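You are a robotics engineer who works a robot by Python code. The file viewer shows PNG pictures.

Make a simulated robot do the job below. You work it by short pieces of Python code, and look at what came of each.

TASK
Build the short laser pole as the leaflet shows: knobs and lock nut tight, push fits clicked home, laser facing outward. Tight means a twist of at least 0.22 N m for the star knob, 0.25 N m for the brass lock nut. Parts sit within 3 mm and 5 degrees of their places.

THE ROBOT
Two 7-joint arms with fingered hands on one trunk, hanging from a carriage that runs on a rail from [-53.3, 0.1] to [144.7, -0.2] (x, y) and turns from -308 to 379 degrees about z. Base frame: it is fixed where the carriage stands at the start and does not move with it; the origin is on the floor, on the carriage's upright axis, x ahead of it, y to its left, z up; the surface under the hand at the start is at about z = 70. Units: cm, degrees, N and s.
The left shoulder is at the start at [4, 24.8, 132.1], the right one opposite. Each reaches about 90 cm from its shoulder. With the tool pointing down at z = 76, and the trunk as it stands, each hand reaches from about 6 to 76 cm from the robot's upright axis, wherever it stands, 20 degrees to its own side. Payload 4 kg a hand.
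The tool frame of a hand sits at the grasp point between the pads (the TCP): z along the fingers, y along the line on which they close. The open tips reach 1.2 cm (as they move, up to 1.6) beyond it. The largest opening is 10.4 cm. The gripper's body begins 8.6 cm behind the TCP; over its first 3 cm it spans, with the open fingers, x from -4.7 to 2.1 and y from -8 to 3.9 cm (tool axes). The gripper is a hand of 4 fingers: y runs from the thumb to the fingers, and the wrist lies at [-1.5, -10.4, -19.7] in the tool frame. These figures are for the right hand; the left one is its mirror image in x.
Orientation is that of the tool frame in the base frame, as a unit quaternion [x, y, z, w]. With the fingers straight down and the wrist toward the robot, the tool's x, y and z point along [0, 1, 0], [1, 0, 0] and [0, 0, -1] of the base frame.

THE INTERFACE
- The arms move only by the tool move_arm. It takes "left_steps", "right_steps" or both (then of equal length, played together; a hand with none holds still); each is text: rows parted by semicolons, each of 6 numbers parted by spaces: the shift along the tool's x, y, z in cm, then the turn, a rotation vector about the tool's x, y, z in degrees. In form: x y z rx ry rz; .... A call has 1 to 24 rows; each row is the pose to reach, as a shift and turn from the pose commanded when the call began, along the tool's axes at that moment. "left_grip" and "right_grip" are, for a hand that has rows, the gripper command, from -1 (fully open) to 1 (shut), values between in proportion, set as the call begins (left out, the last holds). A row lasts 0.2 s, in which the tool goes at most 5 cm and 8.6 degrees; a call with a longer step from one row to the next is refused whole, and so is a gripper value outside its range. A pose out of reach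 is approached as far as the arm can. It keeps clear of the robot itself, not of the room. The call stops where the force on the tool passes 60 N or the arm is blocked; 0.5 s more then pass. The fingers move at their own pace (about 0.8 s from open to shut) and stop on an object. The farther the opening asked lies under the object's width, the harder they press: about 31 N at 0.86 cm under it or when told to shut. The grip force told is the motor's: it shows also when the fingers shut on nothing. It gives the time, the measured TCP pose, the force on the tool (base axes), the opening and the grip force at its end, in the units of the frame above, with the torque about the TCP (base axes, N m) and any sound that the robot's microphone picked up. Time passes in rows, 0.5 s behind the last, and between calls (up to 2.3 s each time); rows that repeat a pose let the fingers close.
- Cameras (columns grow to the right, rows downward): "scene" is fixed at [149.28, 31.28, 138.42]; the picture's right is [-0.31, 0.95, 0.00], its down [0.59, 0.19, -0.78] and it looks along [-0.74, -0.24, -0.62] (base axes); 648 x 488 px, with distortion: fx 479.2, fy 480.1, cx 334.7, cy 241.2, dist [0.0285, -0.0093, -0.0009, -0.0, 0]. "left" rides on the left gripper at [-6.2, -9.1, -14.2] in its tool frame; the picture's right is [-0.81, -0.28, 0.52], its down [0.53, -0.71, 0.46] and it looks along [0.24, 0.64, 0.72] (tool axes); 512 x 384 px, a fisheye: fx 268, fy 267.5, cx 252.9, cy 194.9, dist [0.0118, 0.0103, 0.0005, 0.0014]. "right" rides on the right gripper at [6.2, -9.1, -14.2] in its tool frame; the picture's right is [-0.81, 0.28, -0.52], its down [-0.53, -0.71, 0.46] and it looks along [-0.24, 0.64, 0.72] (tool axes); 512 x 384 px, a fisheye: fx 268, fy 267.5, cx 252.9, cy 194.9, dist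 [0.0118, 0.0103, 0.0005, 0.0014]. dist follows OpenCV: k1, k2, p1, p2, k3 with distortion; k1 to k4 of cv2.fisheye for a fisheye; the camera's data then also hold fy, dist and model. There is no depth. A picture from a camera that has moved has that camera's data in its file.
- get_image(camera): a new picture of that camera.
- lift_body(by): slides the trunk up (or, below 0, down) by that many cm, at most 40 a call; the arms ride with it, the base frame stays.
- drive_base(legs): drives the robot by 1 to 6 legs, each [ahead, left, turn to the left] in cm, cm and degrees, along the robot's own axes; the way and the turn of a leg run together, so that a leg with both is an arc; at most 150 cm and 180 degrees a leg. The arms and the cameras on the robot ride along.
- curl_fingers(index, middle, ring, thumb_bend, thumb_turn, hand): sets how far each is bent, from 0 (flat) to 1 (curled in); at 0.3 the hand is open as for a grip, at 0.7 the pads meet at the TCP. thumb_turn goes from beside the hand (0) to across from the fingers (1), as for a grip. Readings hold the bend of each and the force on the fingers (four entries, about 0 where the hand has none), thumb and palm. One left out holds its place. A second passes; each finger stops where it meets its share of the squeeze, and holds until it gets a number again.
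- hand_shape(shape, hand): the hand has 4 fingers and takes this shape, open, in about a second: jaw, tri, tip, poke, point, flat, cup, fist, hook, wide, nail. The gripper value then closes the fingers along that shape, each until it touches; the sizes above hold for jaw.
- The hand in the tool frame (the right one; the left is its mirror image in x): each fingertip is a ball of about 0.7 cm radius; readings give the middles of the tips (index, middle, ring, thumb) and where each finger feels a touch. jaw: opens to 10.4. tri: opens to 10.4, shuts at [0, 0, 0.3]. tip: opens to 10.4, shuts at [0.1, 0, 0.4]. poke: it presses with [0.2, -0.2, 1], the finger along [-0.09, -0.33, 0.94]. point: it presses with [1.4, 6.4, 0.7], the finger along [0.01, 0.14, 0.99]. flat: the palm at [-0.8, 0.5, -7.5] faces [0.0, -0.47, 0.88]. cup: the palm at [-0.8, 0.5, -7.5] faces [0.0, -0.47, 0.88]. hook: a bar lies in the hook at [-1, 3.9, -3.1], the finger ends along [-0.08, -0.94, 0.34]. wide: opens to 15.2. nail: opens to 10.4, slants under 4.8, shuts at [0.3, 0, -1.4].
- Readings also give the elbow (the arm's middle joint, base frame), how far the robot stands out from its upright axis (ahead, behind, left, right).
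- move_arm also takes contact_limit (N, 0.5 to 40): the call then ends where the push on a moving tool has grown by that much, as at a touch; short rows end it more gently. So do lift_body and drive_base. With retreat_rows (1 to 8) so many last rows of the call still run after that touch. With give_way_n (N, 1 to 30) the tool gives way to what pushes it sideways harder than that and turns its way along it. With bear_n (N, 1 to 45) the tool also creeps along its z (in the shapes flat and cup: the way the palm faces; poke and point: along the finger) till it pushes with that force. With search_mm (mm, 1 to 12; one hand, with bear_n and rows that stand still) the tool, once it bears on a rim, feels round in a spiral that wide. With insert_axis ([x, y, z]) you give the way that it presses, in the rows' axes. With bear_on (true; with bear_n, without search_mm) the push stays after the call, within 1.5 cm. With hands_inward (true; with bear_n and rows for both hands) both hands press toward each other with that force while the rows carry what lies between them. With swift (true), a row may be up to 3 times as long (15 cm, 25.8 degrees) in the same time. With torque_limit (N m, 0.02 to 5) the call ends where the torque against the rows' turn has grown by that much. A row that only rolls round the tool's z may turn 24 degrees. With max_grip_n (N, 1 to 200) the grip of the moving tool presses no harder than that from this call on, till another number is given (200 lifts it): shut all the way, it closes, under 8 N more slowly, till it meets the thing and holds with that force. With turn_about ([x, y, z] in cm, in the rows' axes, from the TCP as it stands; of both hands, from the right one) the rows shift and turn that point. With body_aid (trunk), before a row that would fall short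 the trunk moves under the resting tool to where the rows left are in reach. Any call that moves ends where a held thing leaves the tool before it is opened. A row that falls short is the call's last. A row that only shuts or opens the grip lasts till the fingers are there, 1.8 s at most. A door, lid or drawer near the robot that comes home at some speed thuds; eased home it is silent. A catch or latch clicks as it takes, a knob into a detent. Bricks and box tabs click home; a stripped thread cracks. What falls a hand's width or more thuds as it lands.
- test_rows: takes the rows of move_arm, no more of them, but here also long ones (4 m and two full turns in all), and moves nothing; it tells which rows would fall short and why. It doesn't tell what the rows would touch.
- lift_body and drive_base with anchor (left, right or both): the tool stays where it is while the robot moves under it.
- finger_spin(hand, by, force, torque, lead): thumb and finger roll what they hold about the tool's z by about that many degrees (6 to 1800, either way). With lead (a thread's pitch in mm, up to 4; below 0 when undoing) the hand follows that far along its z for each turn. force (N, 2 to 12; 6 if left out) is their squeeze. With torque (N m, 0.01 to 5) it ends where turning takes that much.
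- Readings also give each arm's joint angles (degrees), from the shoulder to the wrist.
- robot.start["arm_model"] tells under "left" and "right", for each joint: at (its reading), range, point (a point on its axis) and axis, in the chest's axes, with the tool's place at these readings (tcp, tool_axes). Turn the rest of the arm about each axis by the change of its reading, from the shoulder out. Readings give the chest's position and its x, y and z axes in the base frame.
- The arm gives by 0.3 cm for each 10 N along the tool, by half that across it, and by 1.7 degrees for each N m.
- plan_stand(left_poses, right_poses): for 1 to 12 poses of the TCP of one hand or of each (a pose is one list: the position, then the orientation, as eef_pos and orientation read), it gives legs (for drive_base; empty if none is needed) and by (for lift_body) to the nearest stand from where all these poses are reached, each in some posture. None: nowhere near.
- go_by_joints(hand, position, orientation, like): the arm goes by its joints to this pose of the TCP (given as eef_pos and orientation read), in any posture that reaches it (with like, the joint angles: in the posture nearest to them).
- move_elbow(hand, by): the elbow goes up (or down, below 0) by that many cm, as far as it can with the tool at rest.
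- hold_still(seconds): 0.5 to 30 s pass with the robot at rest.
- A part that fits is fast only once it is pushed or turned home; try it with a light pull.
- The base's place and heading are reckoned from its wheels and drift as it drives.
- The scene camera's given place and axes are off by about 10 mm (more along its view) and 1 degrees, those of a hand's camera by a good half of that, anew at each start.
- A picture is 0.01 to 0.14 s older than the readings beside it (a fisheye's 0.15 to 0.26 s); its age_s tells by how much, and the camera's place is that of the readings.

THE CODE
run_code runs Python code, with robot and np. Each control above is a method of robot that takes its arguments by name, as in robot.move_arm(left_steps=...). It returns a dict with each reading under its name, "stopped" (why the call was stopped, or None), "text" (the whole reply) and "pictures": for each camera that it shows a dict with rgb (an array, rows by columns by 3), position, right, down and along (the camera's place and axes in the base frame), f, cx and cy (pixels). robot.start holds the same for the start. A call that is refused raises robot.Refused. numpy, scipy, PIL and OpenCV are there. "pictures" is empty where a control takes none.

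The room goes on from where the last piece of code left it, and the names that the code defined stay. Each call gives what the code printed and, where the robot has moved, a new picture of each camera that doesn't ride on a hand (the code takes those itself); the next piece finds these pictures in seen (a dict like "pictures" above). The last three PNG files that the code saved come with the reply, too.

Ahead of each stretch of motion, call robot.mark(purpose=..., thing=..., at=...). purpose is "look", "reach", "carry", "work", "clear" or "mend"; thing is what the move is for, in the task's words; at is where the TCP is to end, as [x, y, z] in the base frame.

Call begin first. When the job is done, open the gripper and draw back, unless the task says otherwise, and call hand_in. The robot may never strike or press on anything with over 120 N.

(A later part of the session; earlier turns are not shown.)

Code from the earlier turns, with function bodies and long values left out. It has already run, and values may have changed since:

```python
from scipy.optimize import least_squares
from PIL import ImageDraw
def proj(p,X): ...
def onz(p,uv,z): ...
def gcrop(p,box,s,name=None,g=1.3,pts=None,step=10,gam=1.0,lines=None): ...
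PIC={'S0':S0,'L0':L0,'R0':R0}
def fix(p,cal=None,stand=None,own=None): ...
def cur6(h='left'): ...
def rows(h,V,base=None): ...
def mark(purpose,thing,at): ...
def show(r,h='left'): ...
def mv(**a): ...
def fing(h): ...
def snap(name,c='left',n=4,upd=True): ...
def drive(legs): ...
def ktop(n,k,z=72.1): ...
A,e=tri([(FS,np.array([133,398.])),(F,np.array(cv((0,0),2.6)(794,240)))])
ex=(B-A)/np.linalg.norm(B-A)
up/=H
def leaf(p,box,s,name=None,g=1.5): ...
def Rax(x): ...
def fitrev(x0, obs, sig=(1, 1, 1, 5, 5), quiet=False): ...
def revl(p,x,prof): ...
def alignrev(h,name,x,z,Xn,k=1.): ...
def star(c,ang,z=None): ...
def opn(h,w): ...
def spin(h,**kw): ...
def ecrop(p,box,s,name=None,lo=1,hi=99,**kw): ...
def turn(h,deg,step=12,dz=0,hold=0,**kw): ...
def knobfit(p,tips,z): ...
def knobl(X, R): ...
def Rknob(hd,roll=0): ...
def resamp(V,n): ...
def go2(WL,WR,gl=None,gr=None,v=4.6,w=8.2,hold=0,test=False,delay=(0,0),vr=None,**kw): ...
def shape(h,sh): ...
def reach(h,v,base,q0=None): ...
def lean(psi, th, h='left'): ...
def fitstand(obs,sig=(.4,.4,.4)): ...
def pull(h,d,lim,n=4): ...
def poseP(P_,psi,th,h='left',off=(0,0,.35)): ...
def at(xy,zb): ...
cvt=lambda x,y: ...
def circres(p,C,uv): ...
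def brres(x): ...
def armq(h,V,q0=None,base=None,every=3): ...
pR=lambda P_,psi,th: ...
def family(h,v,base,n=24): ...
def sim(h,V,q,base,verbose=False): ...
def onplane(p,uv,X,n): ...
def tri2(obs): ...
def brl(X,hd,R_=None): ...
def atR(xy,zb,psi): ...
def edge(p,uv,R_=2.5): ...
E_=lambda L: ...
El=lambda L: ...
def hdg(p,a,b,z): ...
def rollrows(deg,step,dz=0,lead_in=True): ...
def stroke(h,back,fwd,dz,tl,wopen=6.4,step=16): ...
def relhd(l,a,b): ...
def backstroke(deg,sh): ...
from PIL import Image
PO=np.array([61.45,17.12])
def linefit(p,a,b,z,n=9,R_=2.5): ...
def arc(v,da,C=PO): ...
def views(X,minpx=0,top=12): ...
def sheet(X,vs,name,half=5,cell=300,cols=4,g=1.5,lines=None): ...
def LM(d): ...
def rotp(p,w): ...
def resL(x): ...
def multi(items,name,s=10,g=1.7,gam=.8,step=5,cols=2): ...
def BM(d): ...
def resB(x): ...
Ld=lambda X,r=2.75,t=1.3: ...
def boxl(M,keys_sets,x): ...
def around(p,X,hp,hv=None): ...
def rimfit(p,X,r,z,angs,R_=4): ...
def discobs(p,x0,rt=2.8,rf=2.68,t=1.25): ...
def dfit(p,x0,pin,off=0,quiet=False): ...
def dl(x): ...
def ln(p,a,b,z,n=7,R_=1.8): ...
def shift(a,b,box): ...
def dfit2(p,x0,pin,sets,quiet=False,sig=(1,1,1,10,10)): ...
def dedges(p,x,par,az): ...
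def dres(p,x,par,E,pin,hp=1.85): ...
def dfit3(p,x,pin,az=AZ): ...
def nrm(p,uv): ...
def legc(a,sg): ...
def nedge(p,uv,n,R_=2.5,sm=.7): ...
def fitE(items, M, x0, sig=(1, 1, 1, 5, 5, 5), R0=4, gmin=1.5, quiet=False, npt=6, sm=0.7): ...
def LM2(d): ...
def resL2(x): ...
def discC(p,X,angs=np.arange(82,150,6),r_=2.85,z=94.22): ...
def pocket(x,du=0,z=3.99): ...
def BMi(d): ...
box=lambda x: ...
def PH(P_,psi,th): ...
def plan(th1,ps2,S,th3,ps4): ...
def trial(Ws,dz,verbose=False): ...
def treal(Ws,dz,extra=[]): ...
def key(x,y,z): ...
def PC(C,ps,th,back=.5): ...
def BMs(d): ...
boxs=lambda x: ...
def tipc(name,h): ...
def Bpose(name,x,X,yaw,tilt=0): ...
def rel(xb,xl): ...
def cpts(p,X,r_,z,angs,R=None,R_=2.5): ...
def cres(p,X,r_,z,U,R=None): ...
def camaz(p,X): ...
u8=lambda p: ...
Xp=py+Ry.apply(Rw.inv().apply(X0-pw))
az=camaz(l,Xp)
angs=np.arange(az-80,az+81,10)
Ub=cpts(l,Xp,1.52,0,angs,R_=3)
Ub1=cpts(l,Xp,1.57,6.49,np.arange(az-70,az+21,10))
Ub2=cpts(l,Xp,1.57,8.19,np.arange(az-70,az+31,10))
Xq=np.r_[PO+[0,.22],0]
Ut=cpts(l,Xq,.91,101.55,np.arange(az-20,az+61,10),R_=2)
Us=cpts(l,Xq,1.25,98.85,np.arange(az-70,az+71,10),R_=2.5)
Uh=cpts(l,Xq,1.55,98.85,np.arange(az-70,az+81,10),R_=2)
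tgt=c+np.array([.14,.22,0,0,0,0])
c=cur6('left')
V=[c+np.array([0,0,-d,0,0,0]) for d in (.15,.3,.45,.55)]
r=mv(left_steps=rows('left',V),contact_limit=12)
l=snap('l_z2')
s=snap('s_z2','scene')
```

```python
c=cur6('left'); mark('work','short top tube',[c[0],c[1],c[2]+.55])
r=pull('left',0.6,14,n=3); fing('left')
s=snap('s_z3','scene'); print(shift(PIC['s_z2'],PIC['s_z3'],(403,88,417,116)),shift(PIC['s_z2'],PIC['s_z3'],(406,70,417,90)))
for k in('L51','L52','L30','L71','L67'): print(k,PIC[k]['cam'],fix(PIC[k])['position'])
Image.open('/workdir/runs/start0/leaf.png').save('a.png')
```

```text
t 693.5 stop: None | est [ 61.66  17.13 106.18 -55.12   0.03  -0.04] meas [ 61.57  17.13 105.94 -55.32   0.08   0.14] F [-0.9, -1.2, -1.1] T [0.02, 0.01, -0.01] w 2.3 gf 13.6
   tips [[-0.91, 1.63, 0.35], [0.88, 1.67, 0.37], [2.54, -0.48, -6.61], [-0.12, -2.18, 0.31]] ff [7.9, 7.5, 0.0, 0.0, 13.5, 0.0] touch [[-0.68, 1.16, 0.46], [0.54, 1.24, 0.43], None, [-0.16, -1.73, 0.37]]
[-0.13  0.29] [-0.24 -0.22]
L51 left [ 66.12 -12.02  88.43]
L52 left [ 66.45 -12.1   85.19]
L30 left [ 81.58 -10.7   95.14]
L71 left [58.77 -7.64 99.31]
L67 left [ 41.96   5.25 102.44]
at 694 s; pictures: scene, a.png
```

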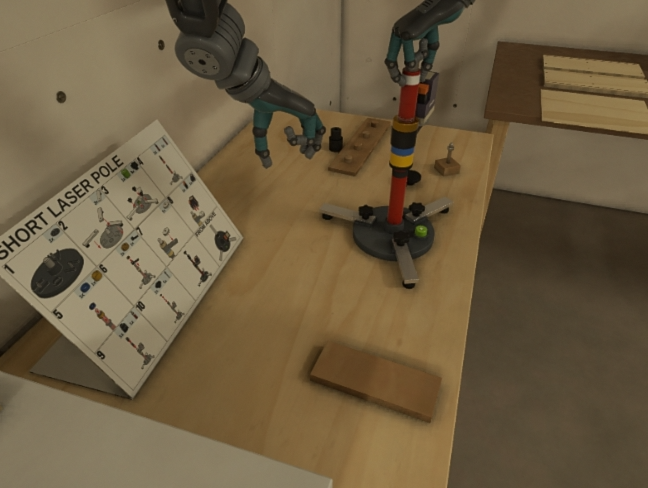

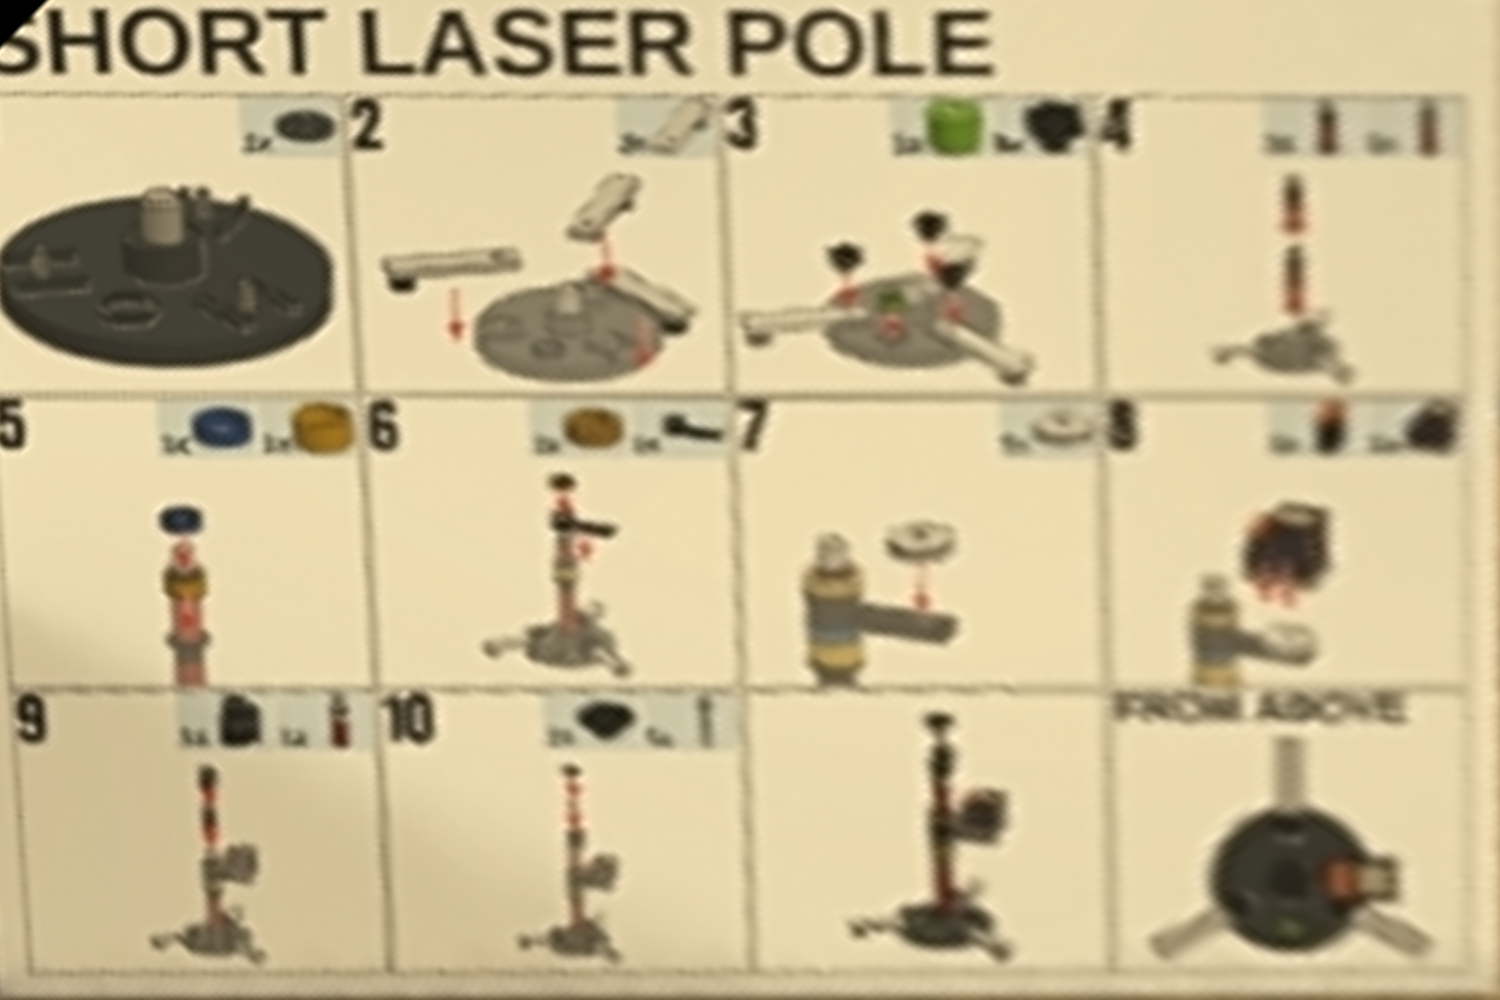

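```python
ims=[]
for k in('L51','L52','L30','L71'):
    ims.append(Image.fromarray(np.clip(PIC[k]['rgb']*1.3,0,255).astype(np.uint8)).resize((768,576),Image.BICUBIC))
im=Image.new('RGB',(1536,1152))
for i,c in enumerate(ims): im.paste(c,((i%2)*768,(i//2)*576))
im.save('a.png')
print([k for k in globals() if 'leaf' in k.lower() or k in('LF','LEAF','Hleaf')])
```

```text
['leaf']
at 694 s; pictures: a.png
```

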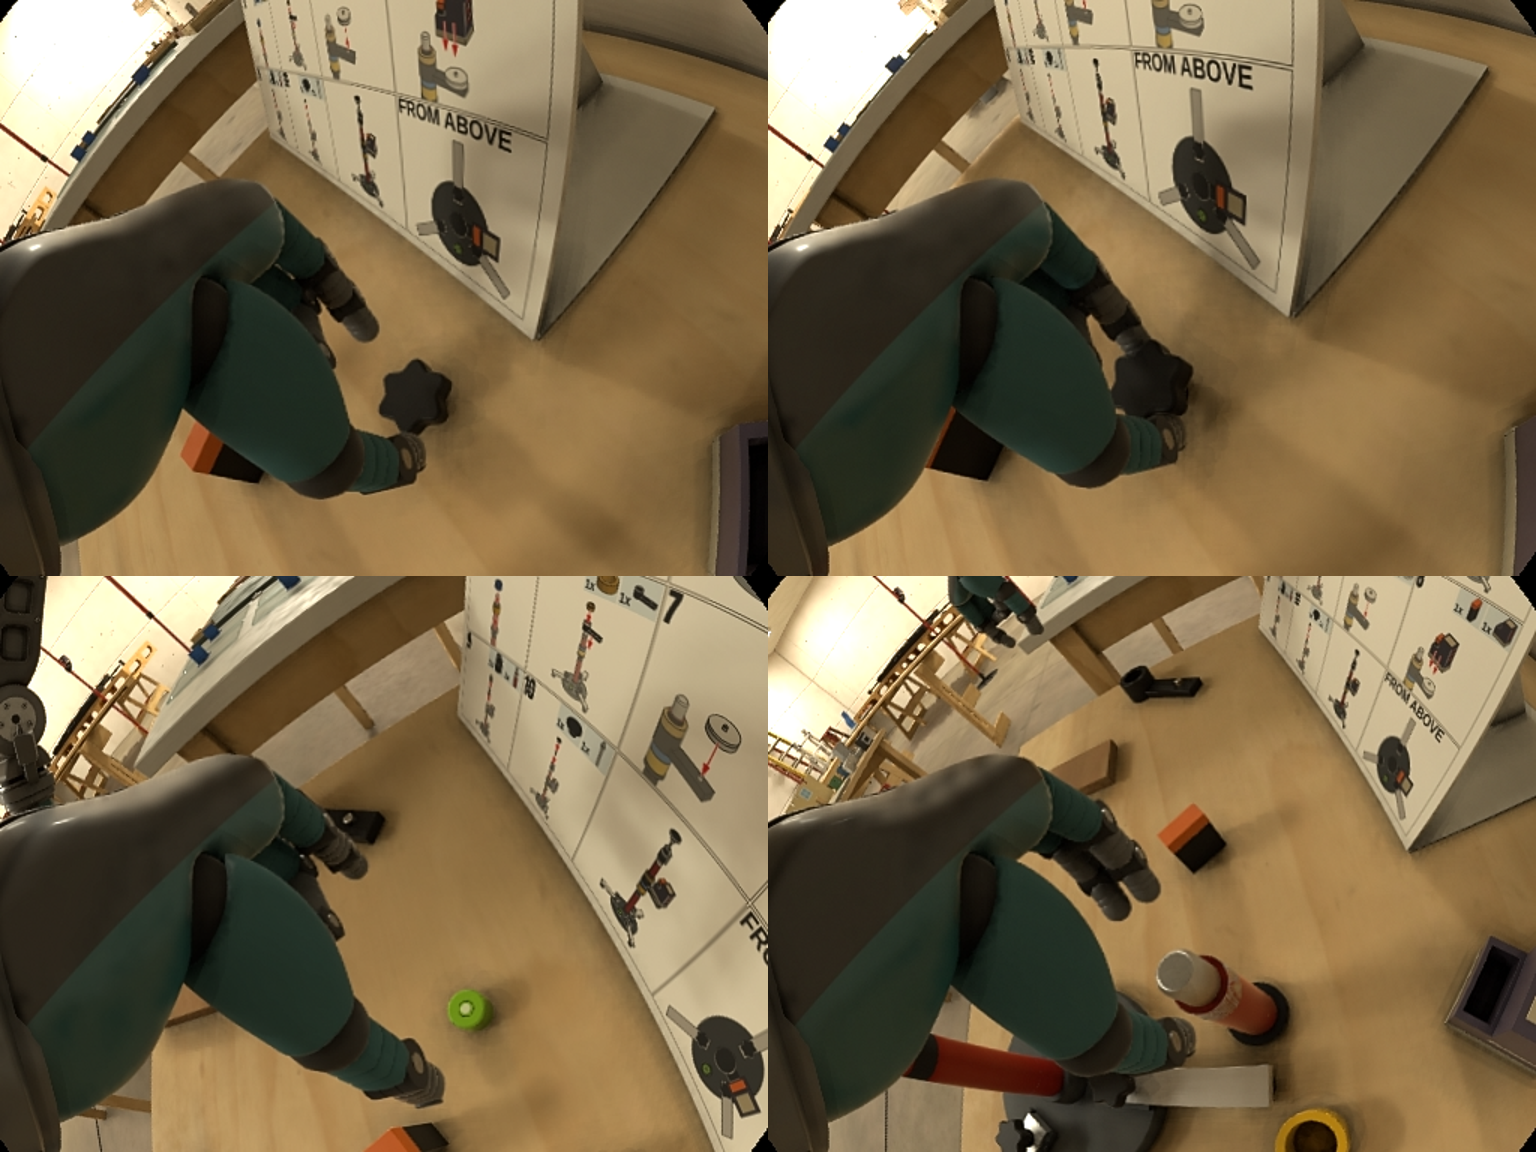

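```python
multi([('L30',(410,155,470,215)),('L30',(300,40,400,160)),('L30',(440,270,512,350)),('L52',(260,80,330,165))],'a.png',s=8,g=1.7,gam=.7)
```

```text
at 694 s; pictures: a.png
```

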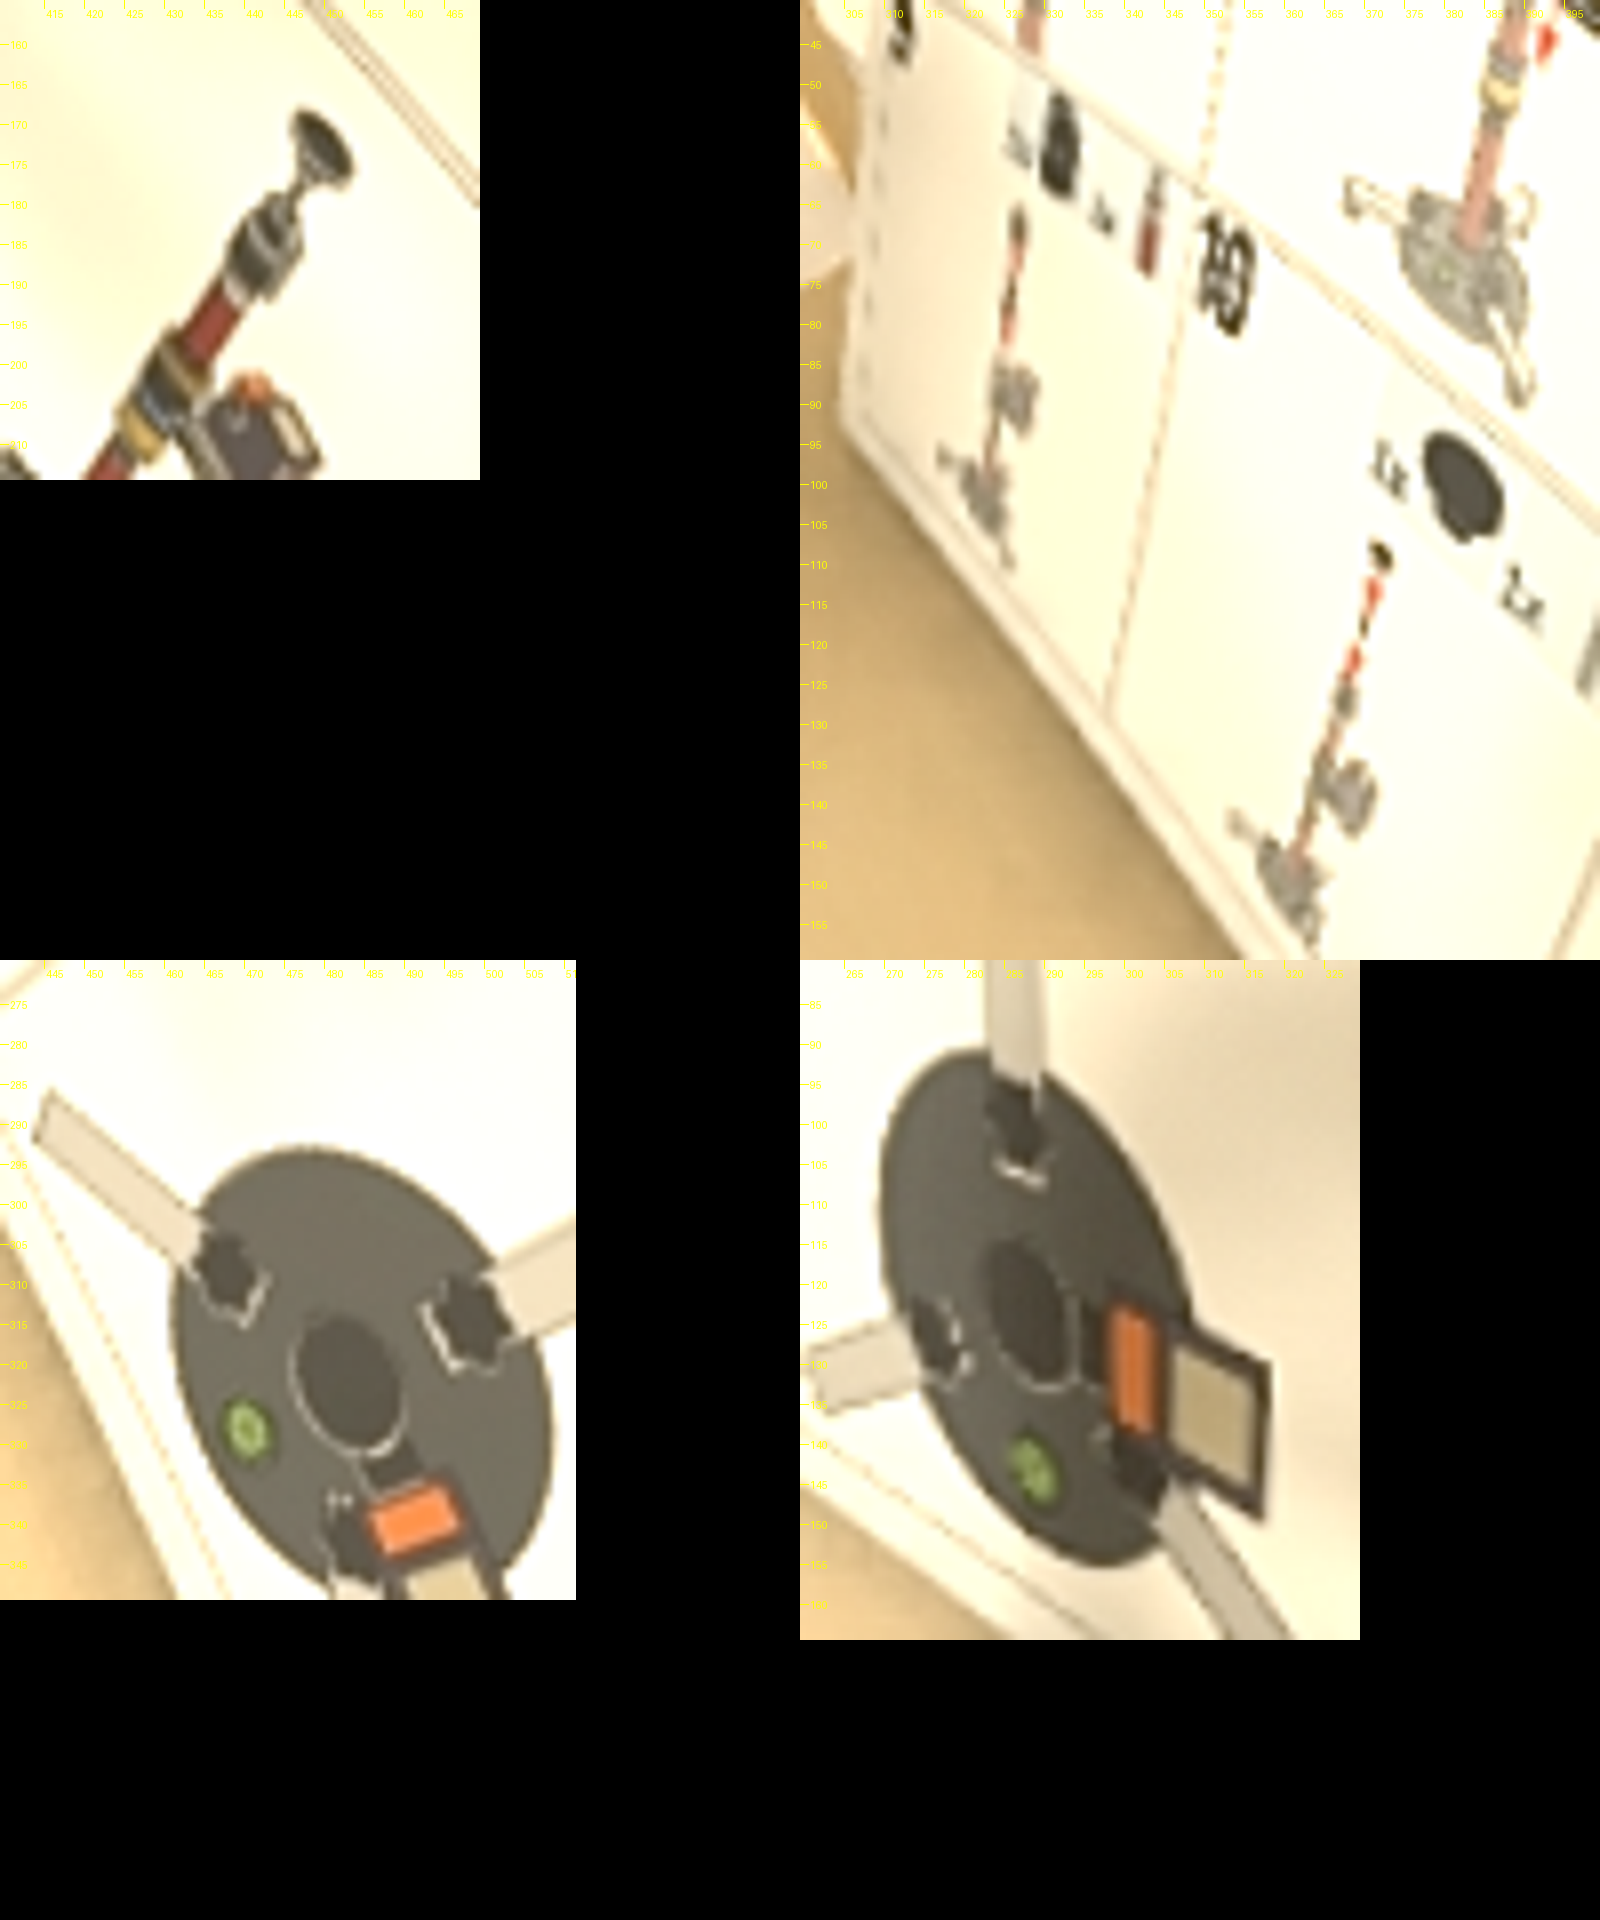

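```python
print(A,ex,up)
vs=views([27,-7.5,73.5],top=12); 
for v in vs: print(v)
sheet([27,-7.5,73.5],vs,'a.png',half=5.5,cell=400,cols=4,g=2.6)
```

```text
[115.8  -12.75  70.46] [-1.   -0.04  0.  ] [ 0.02 -0.48  0.87]
(np.float64(6.8), 'l_w', array([195., 116.]), array([-0., 15., 90.]))
(np.float64(6.7), 'l_x', array([203., 124.]), array([-0., 15., 92.]))
(np.float64(6.4), 'l_u', array([327., 161.]), array([ 23.,  19., 106.]))
(np.float64(6.3), 'R0', array([131., 365.]), array([ 30.,  -1., 116.]))
(np.float64(6.1), 'l_v', array([231., 150.]), array([-0., 15., 99.]))
(np.float64(5.7), 'L29', array([108., 147.]), array([69., 10., 86.]))
(np.float64(5.6), 'L27', array([111., 161.]), array([69.,  9., 89.]))
(np.float64(5.6), 'L28', array([114., 151.]), array([69., 10., 87.]))
(np.float64(5.5), 'l_e', array([388.,  42.]), array([ 43.,  26., 105.]))
(np.float64(5.4), 'l_c', array([383.,  42.]), array([ 44.,  27., 105.]))
(np.float64(5.3), 'L50', array([224.,  36.]), array([56., 31., 88.]))
(np.float64(5.3), 'l_b', array([359.,  49.]), array([ 45.,  29., 105.]))
at 694 s; pictures: a.png
```

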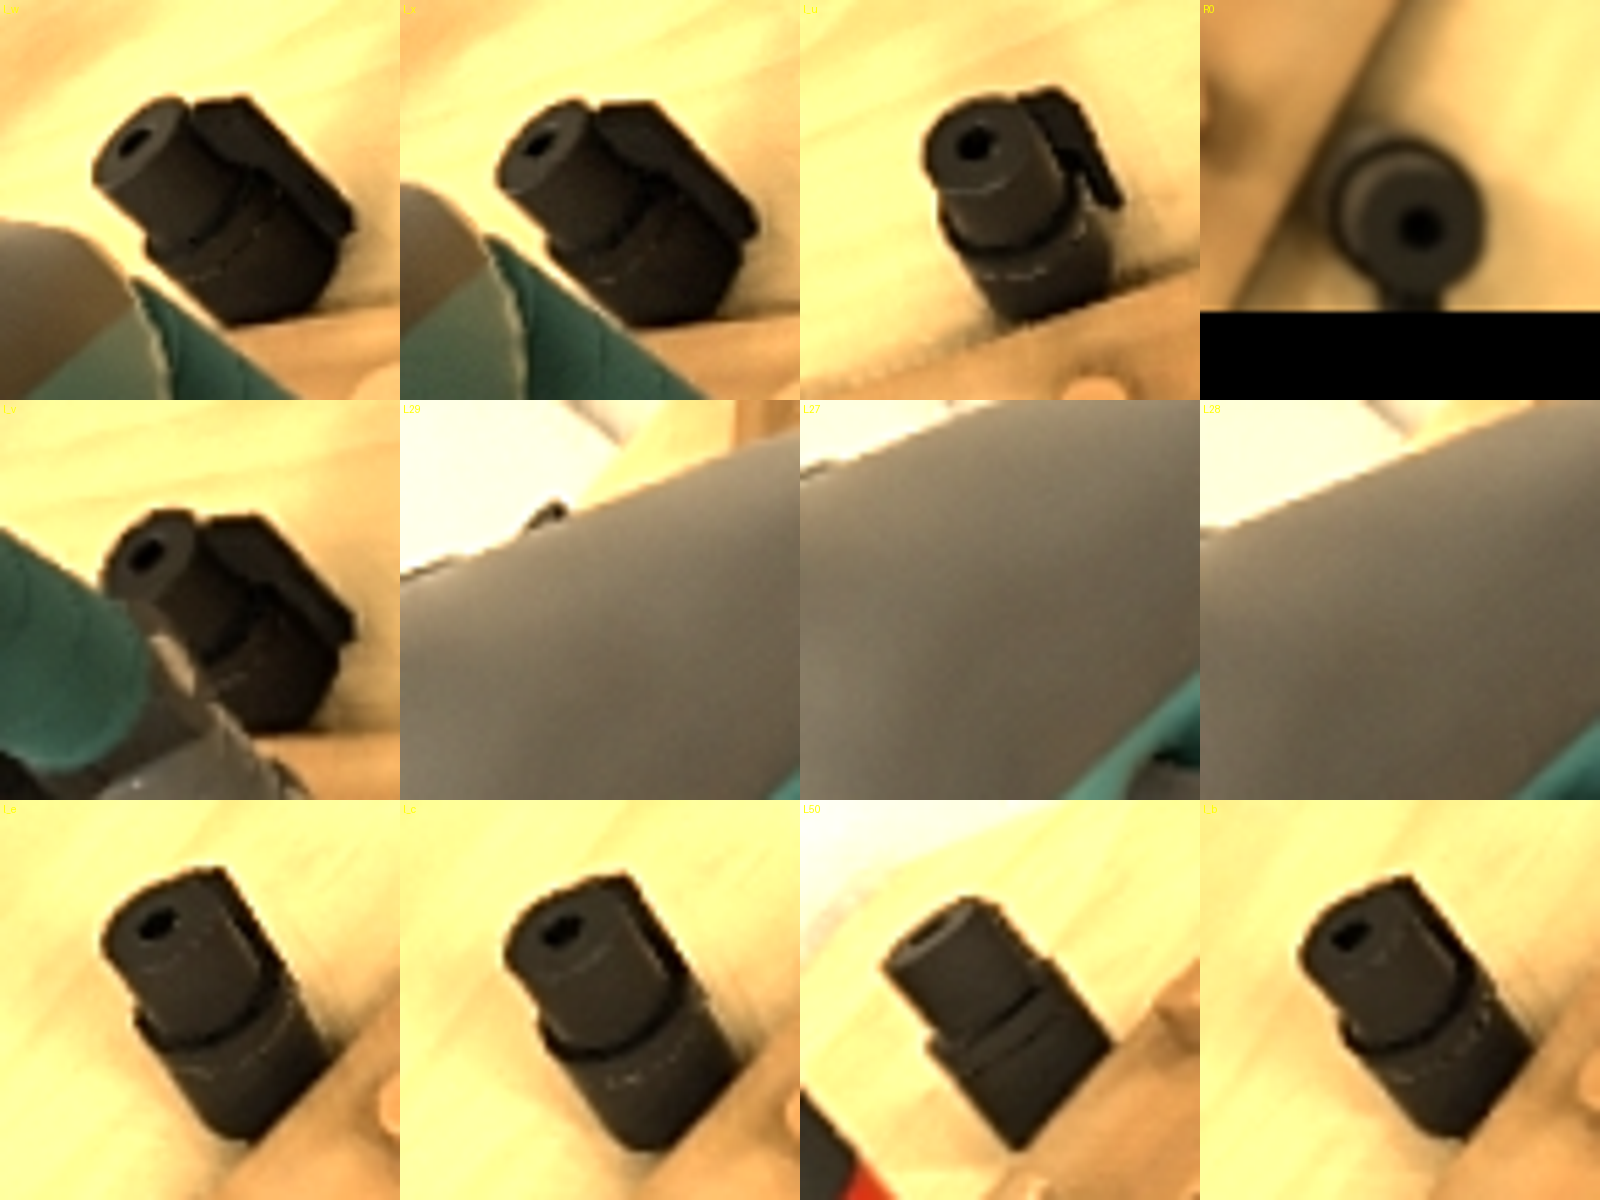

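```python
Xf=A+26.3*ex+6*up; Xi=A+6.8*ex+8*up
def score(X):
    out=[]
    n=np.cross(ex,up); n=n if n[1]>0 else -n
    for sc,k,uv,pos in views(X,top=400):
        p=fix(PIC[k]); u=proj(p,np.array([X,X+ex,X+up])); J=np.array([u[1]-u[0],u[2]-u[0]]); sv=np.linalg.svd(J)[1]
        out.append((round(sv[1],1),round(sv[0],1),k))
    out.sort(key=lambda a:-a[0]*a[1]); return out
sf=score(Xf)[:12]; si=score(Xi)[:12]; print(sf); print(si)
im=Image.new('RGB',(1680,1120))
for i,(_,_,k) in enumerate(sf):
    c=leaf(fix(PIC[k]),(24,29,0,10),56,g=1.4); ImageDraw.Draw(c).text((3,3),k,fill=(255,0,0)); im.paste(c,((i%6)*280,(i//6)*560))
im.save('a.png')
im=Image.new('RGB',(1600,900))
for i,(_,_,k) in enumerate(si):
    c=leaf(fix(PIC[k]),(3.5,11.5,4,10),50,g=1.4); ImageDraw.Draw(c).text((3,3),k,fill=(255,0,0)); im.paste(c,((i%4)*400,(i//4)*300))
im.save('b.png')
```

```text
[(np.float64(15.2), np.float64(22.1), 'L31'), (np.float64(8.8), np.float64(13.6), 'L30'), (np.float64(4.2), np.float64(10.7), 'L52'), (np.float64(4.2), np.float64(10.1), 'L51'), (np.float64(5.6), np.float64(5.8), 'R9'), (np.float64(4.6), np.float64(6.2), 'R92'), (np.float64(4.6), np.float64(6.0), 'R91'), (np.float64(3.7), np.float64(7.2), 'L71'), (np.float64(4.1), np.float64(5.6), 'L57'), (np.float64(4.5), np.float64(4.9), 'R4'), (np.float64(4.0), np.float64(5.5), 'L55'), (np.float64(4.0), np.float64(5.5), 'L56')]
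[(np.float64(7.3), np.float64(7.7), 'R92'), (np.float64(7.1), np.float64(7.2), 'R91'), (np.float64(5.9), np.float64(6.4), 'R9'), (np.float64(5.6), np.float64(6.3), 'S0'), (np.float64(5.6), np.float64(6.3), 'S4'), (np.float64(5.6), np.float64(6.3), 'S5'), (np.float64(5.6), np.float64(6.3), 'S6'), (np.float64(5.6), np.float64(6.3), 'S7'), (np.float64(5.6), np.float64(6.3), 'S8'), (np.float64(5.6), np.float64(6.3), 'S10'), (np.float64(5.6), np.float64(6.3), 'S11'), (np.float64(5.6), np.float64(6.3), 'S12')]
at 694 s; pictures: a.png, b.png
```

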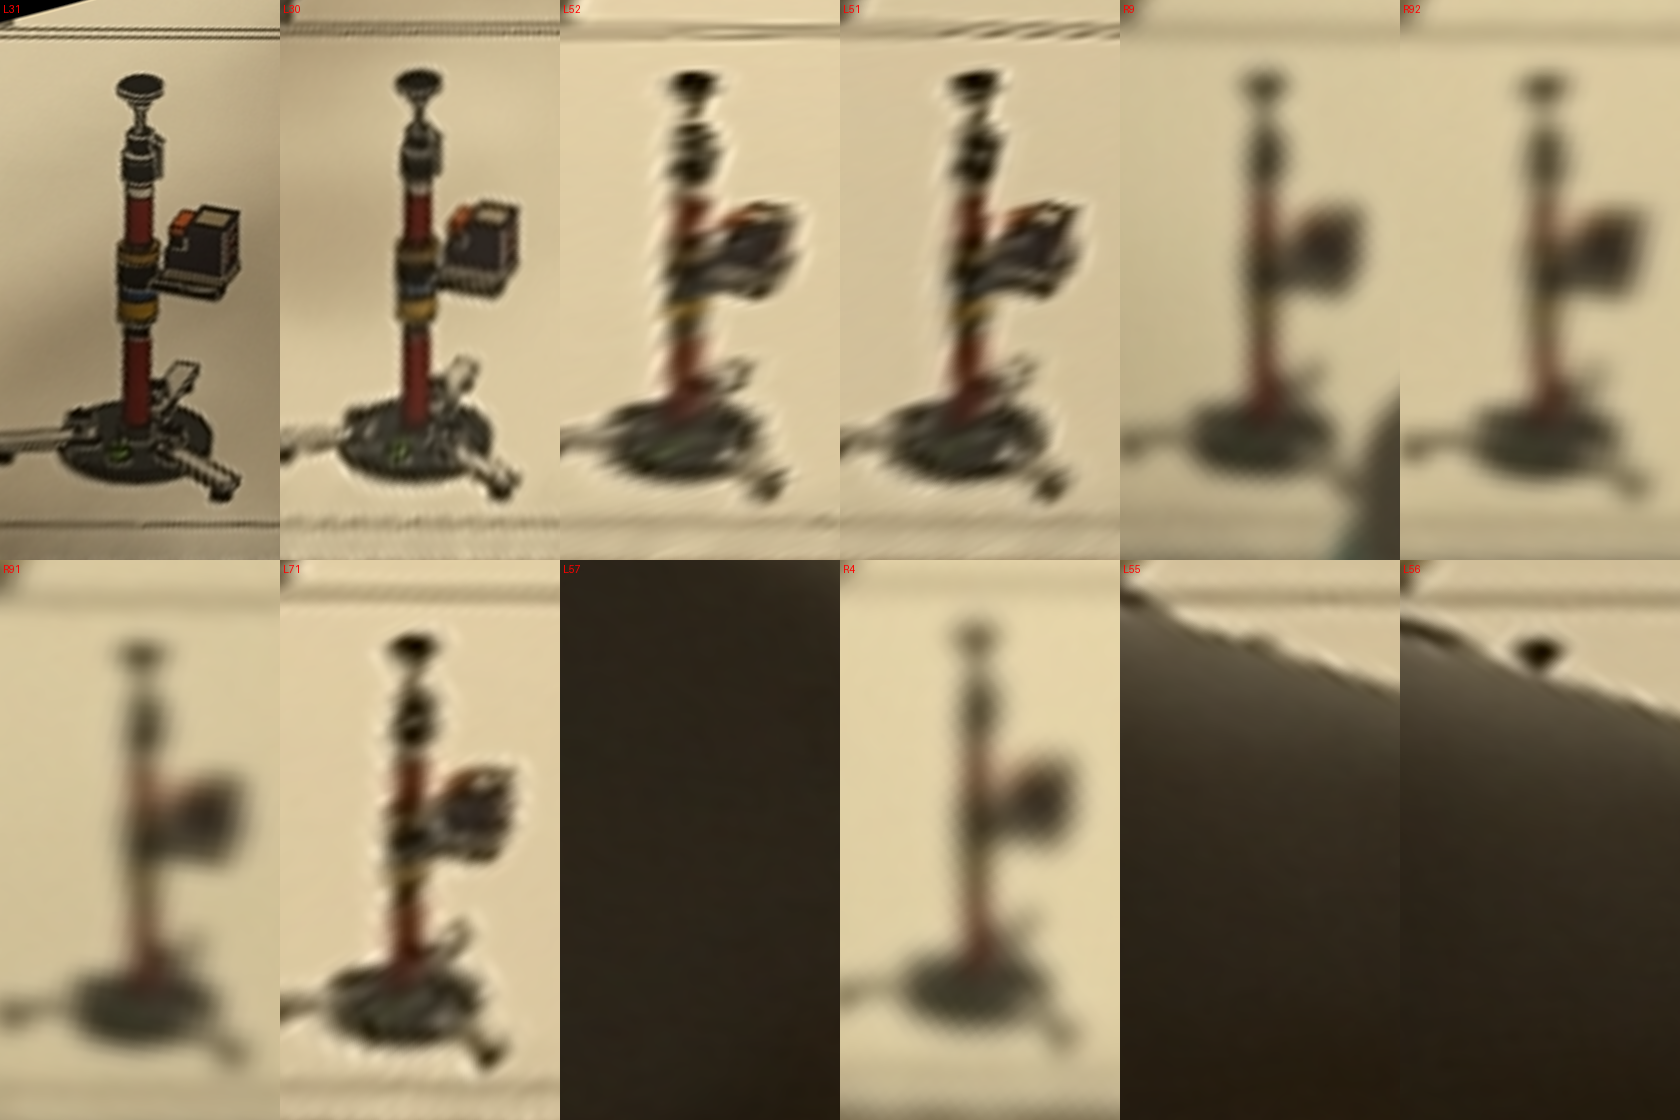

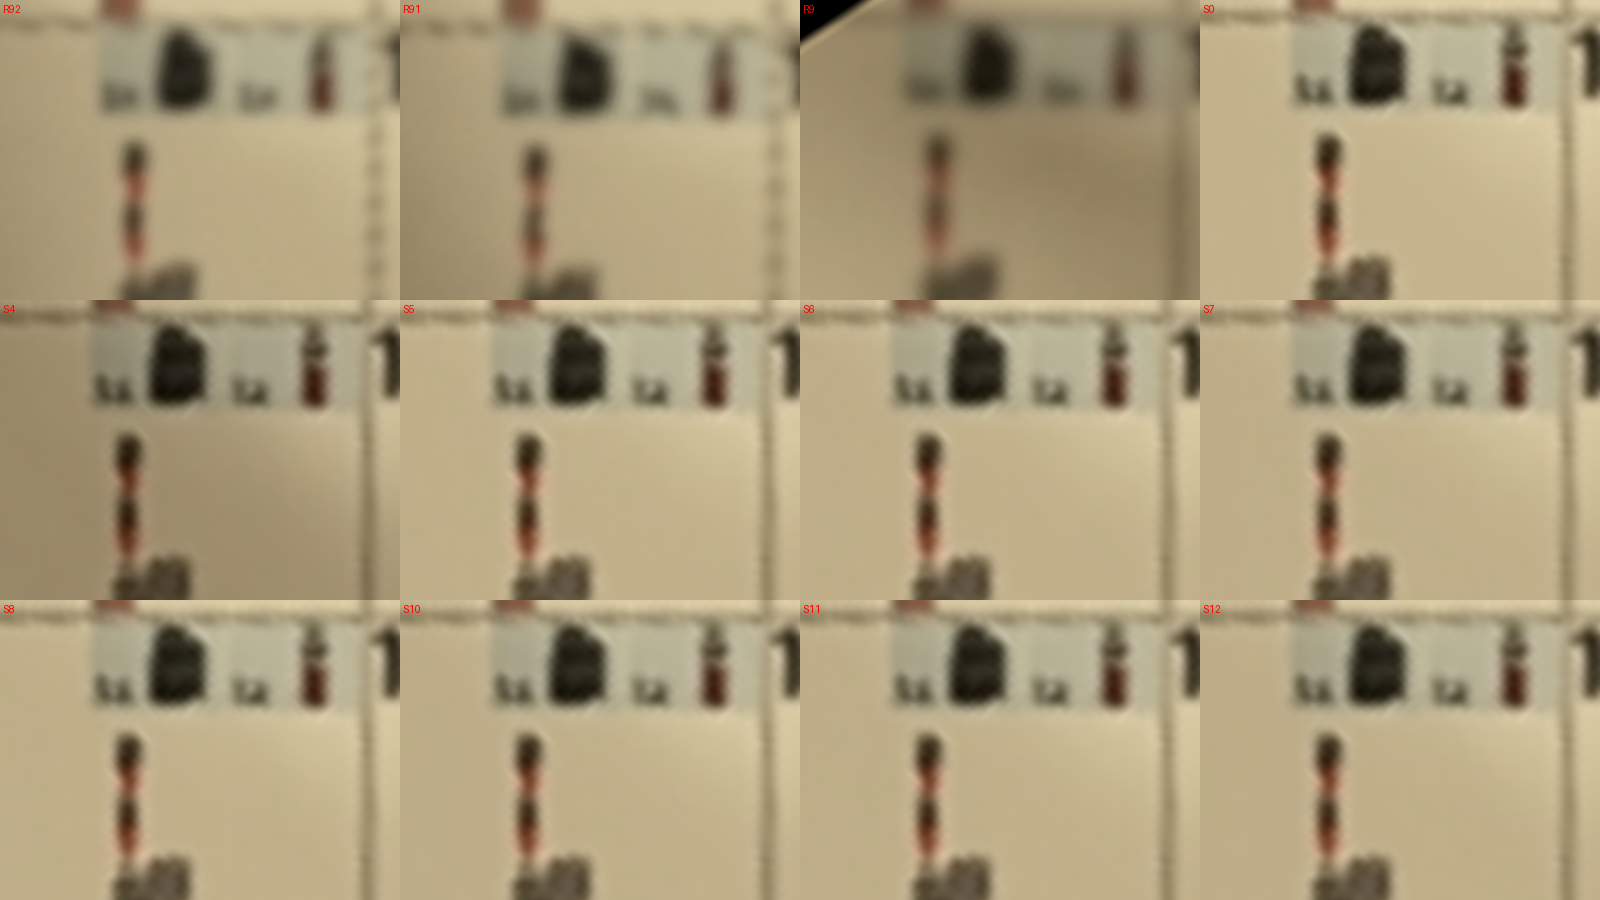

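```python
p=fix(PIC['L31'])
a=leaf(p,(24.8,28.8,4,9),200,g=1.7); b=leaf(p,(33,40,0.5,6.5),140,g=1.7)
im=Image.new('RGB',(1800,1000)); im.paste(a,(0,0)); im.paste(b,(810,0)); im.save('a.png')
Image.fromarray(np.clip(PIC['L31']['rgb']*1.5,0,255).astype(np.uint8)).resize((1536,1152),Image.BICUBIC).save('b.png')
```

```text
at 694 s; pictures: a.png, b.png
```

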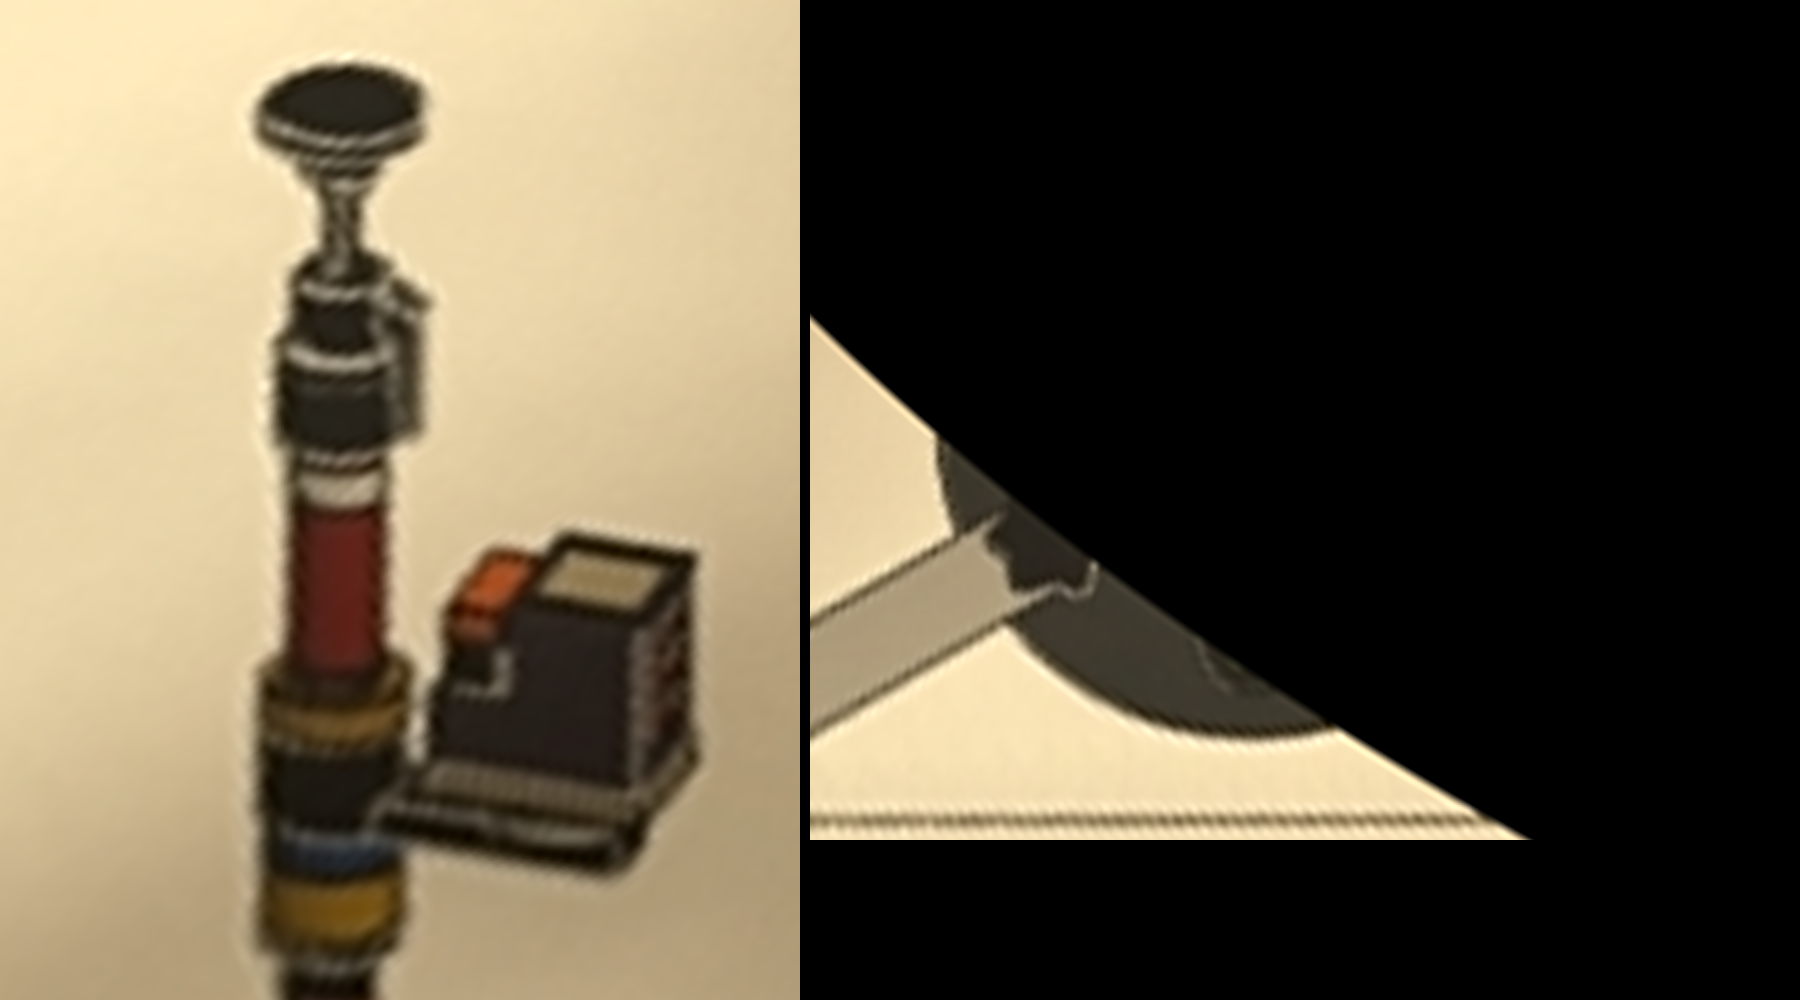

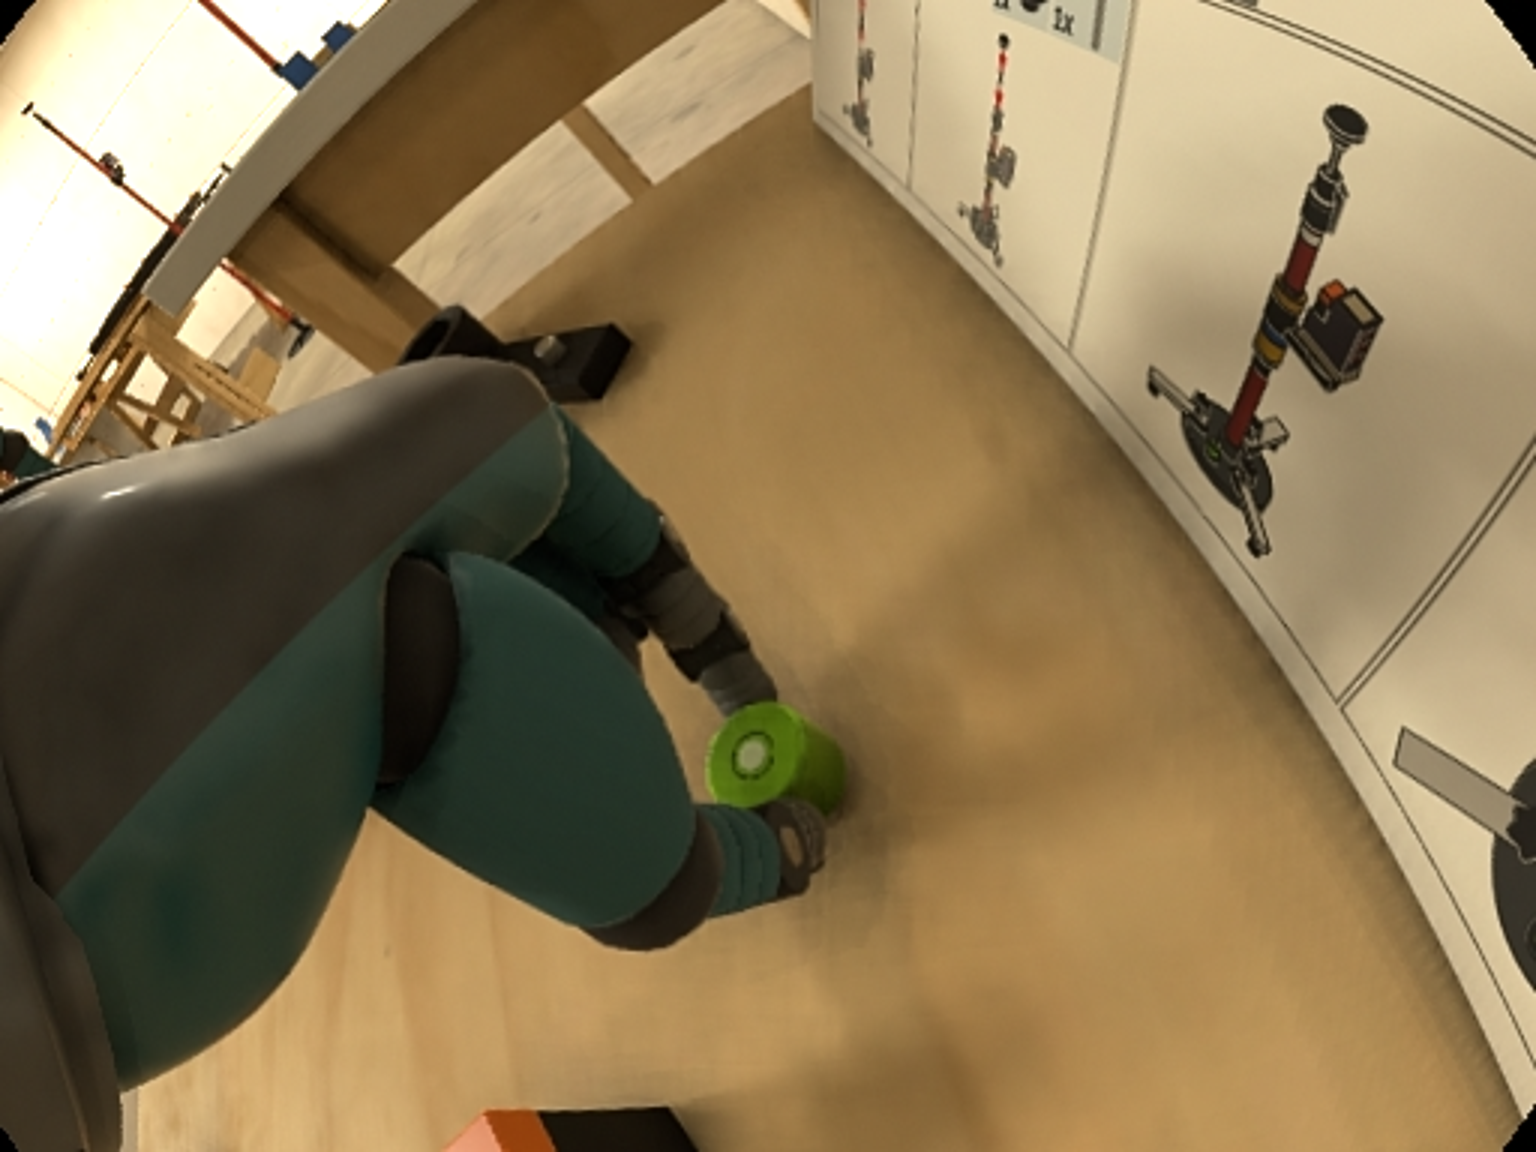

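```python
Xc=np.array([27,-7.5,73.5])
multi([(k,around(fix(PIC[k]),Xc,36)) for k in('l_w','l_u','l_v','l_e')],'a.png',s=11,g=3.2,gam=.8)
print([(k,PIC[k]['stand']) for k in('l_w','l_u','l_v','l_e','l_x','R0')])
```

```text
[('l_w', 6), ('l_u', 5), ('l_v', 6), ('l_e', 5), ('l_x', 6), ('R0', 0)]
at 694 s; pictures: a.png
```

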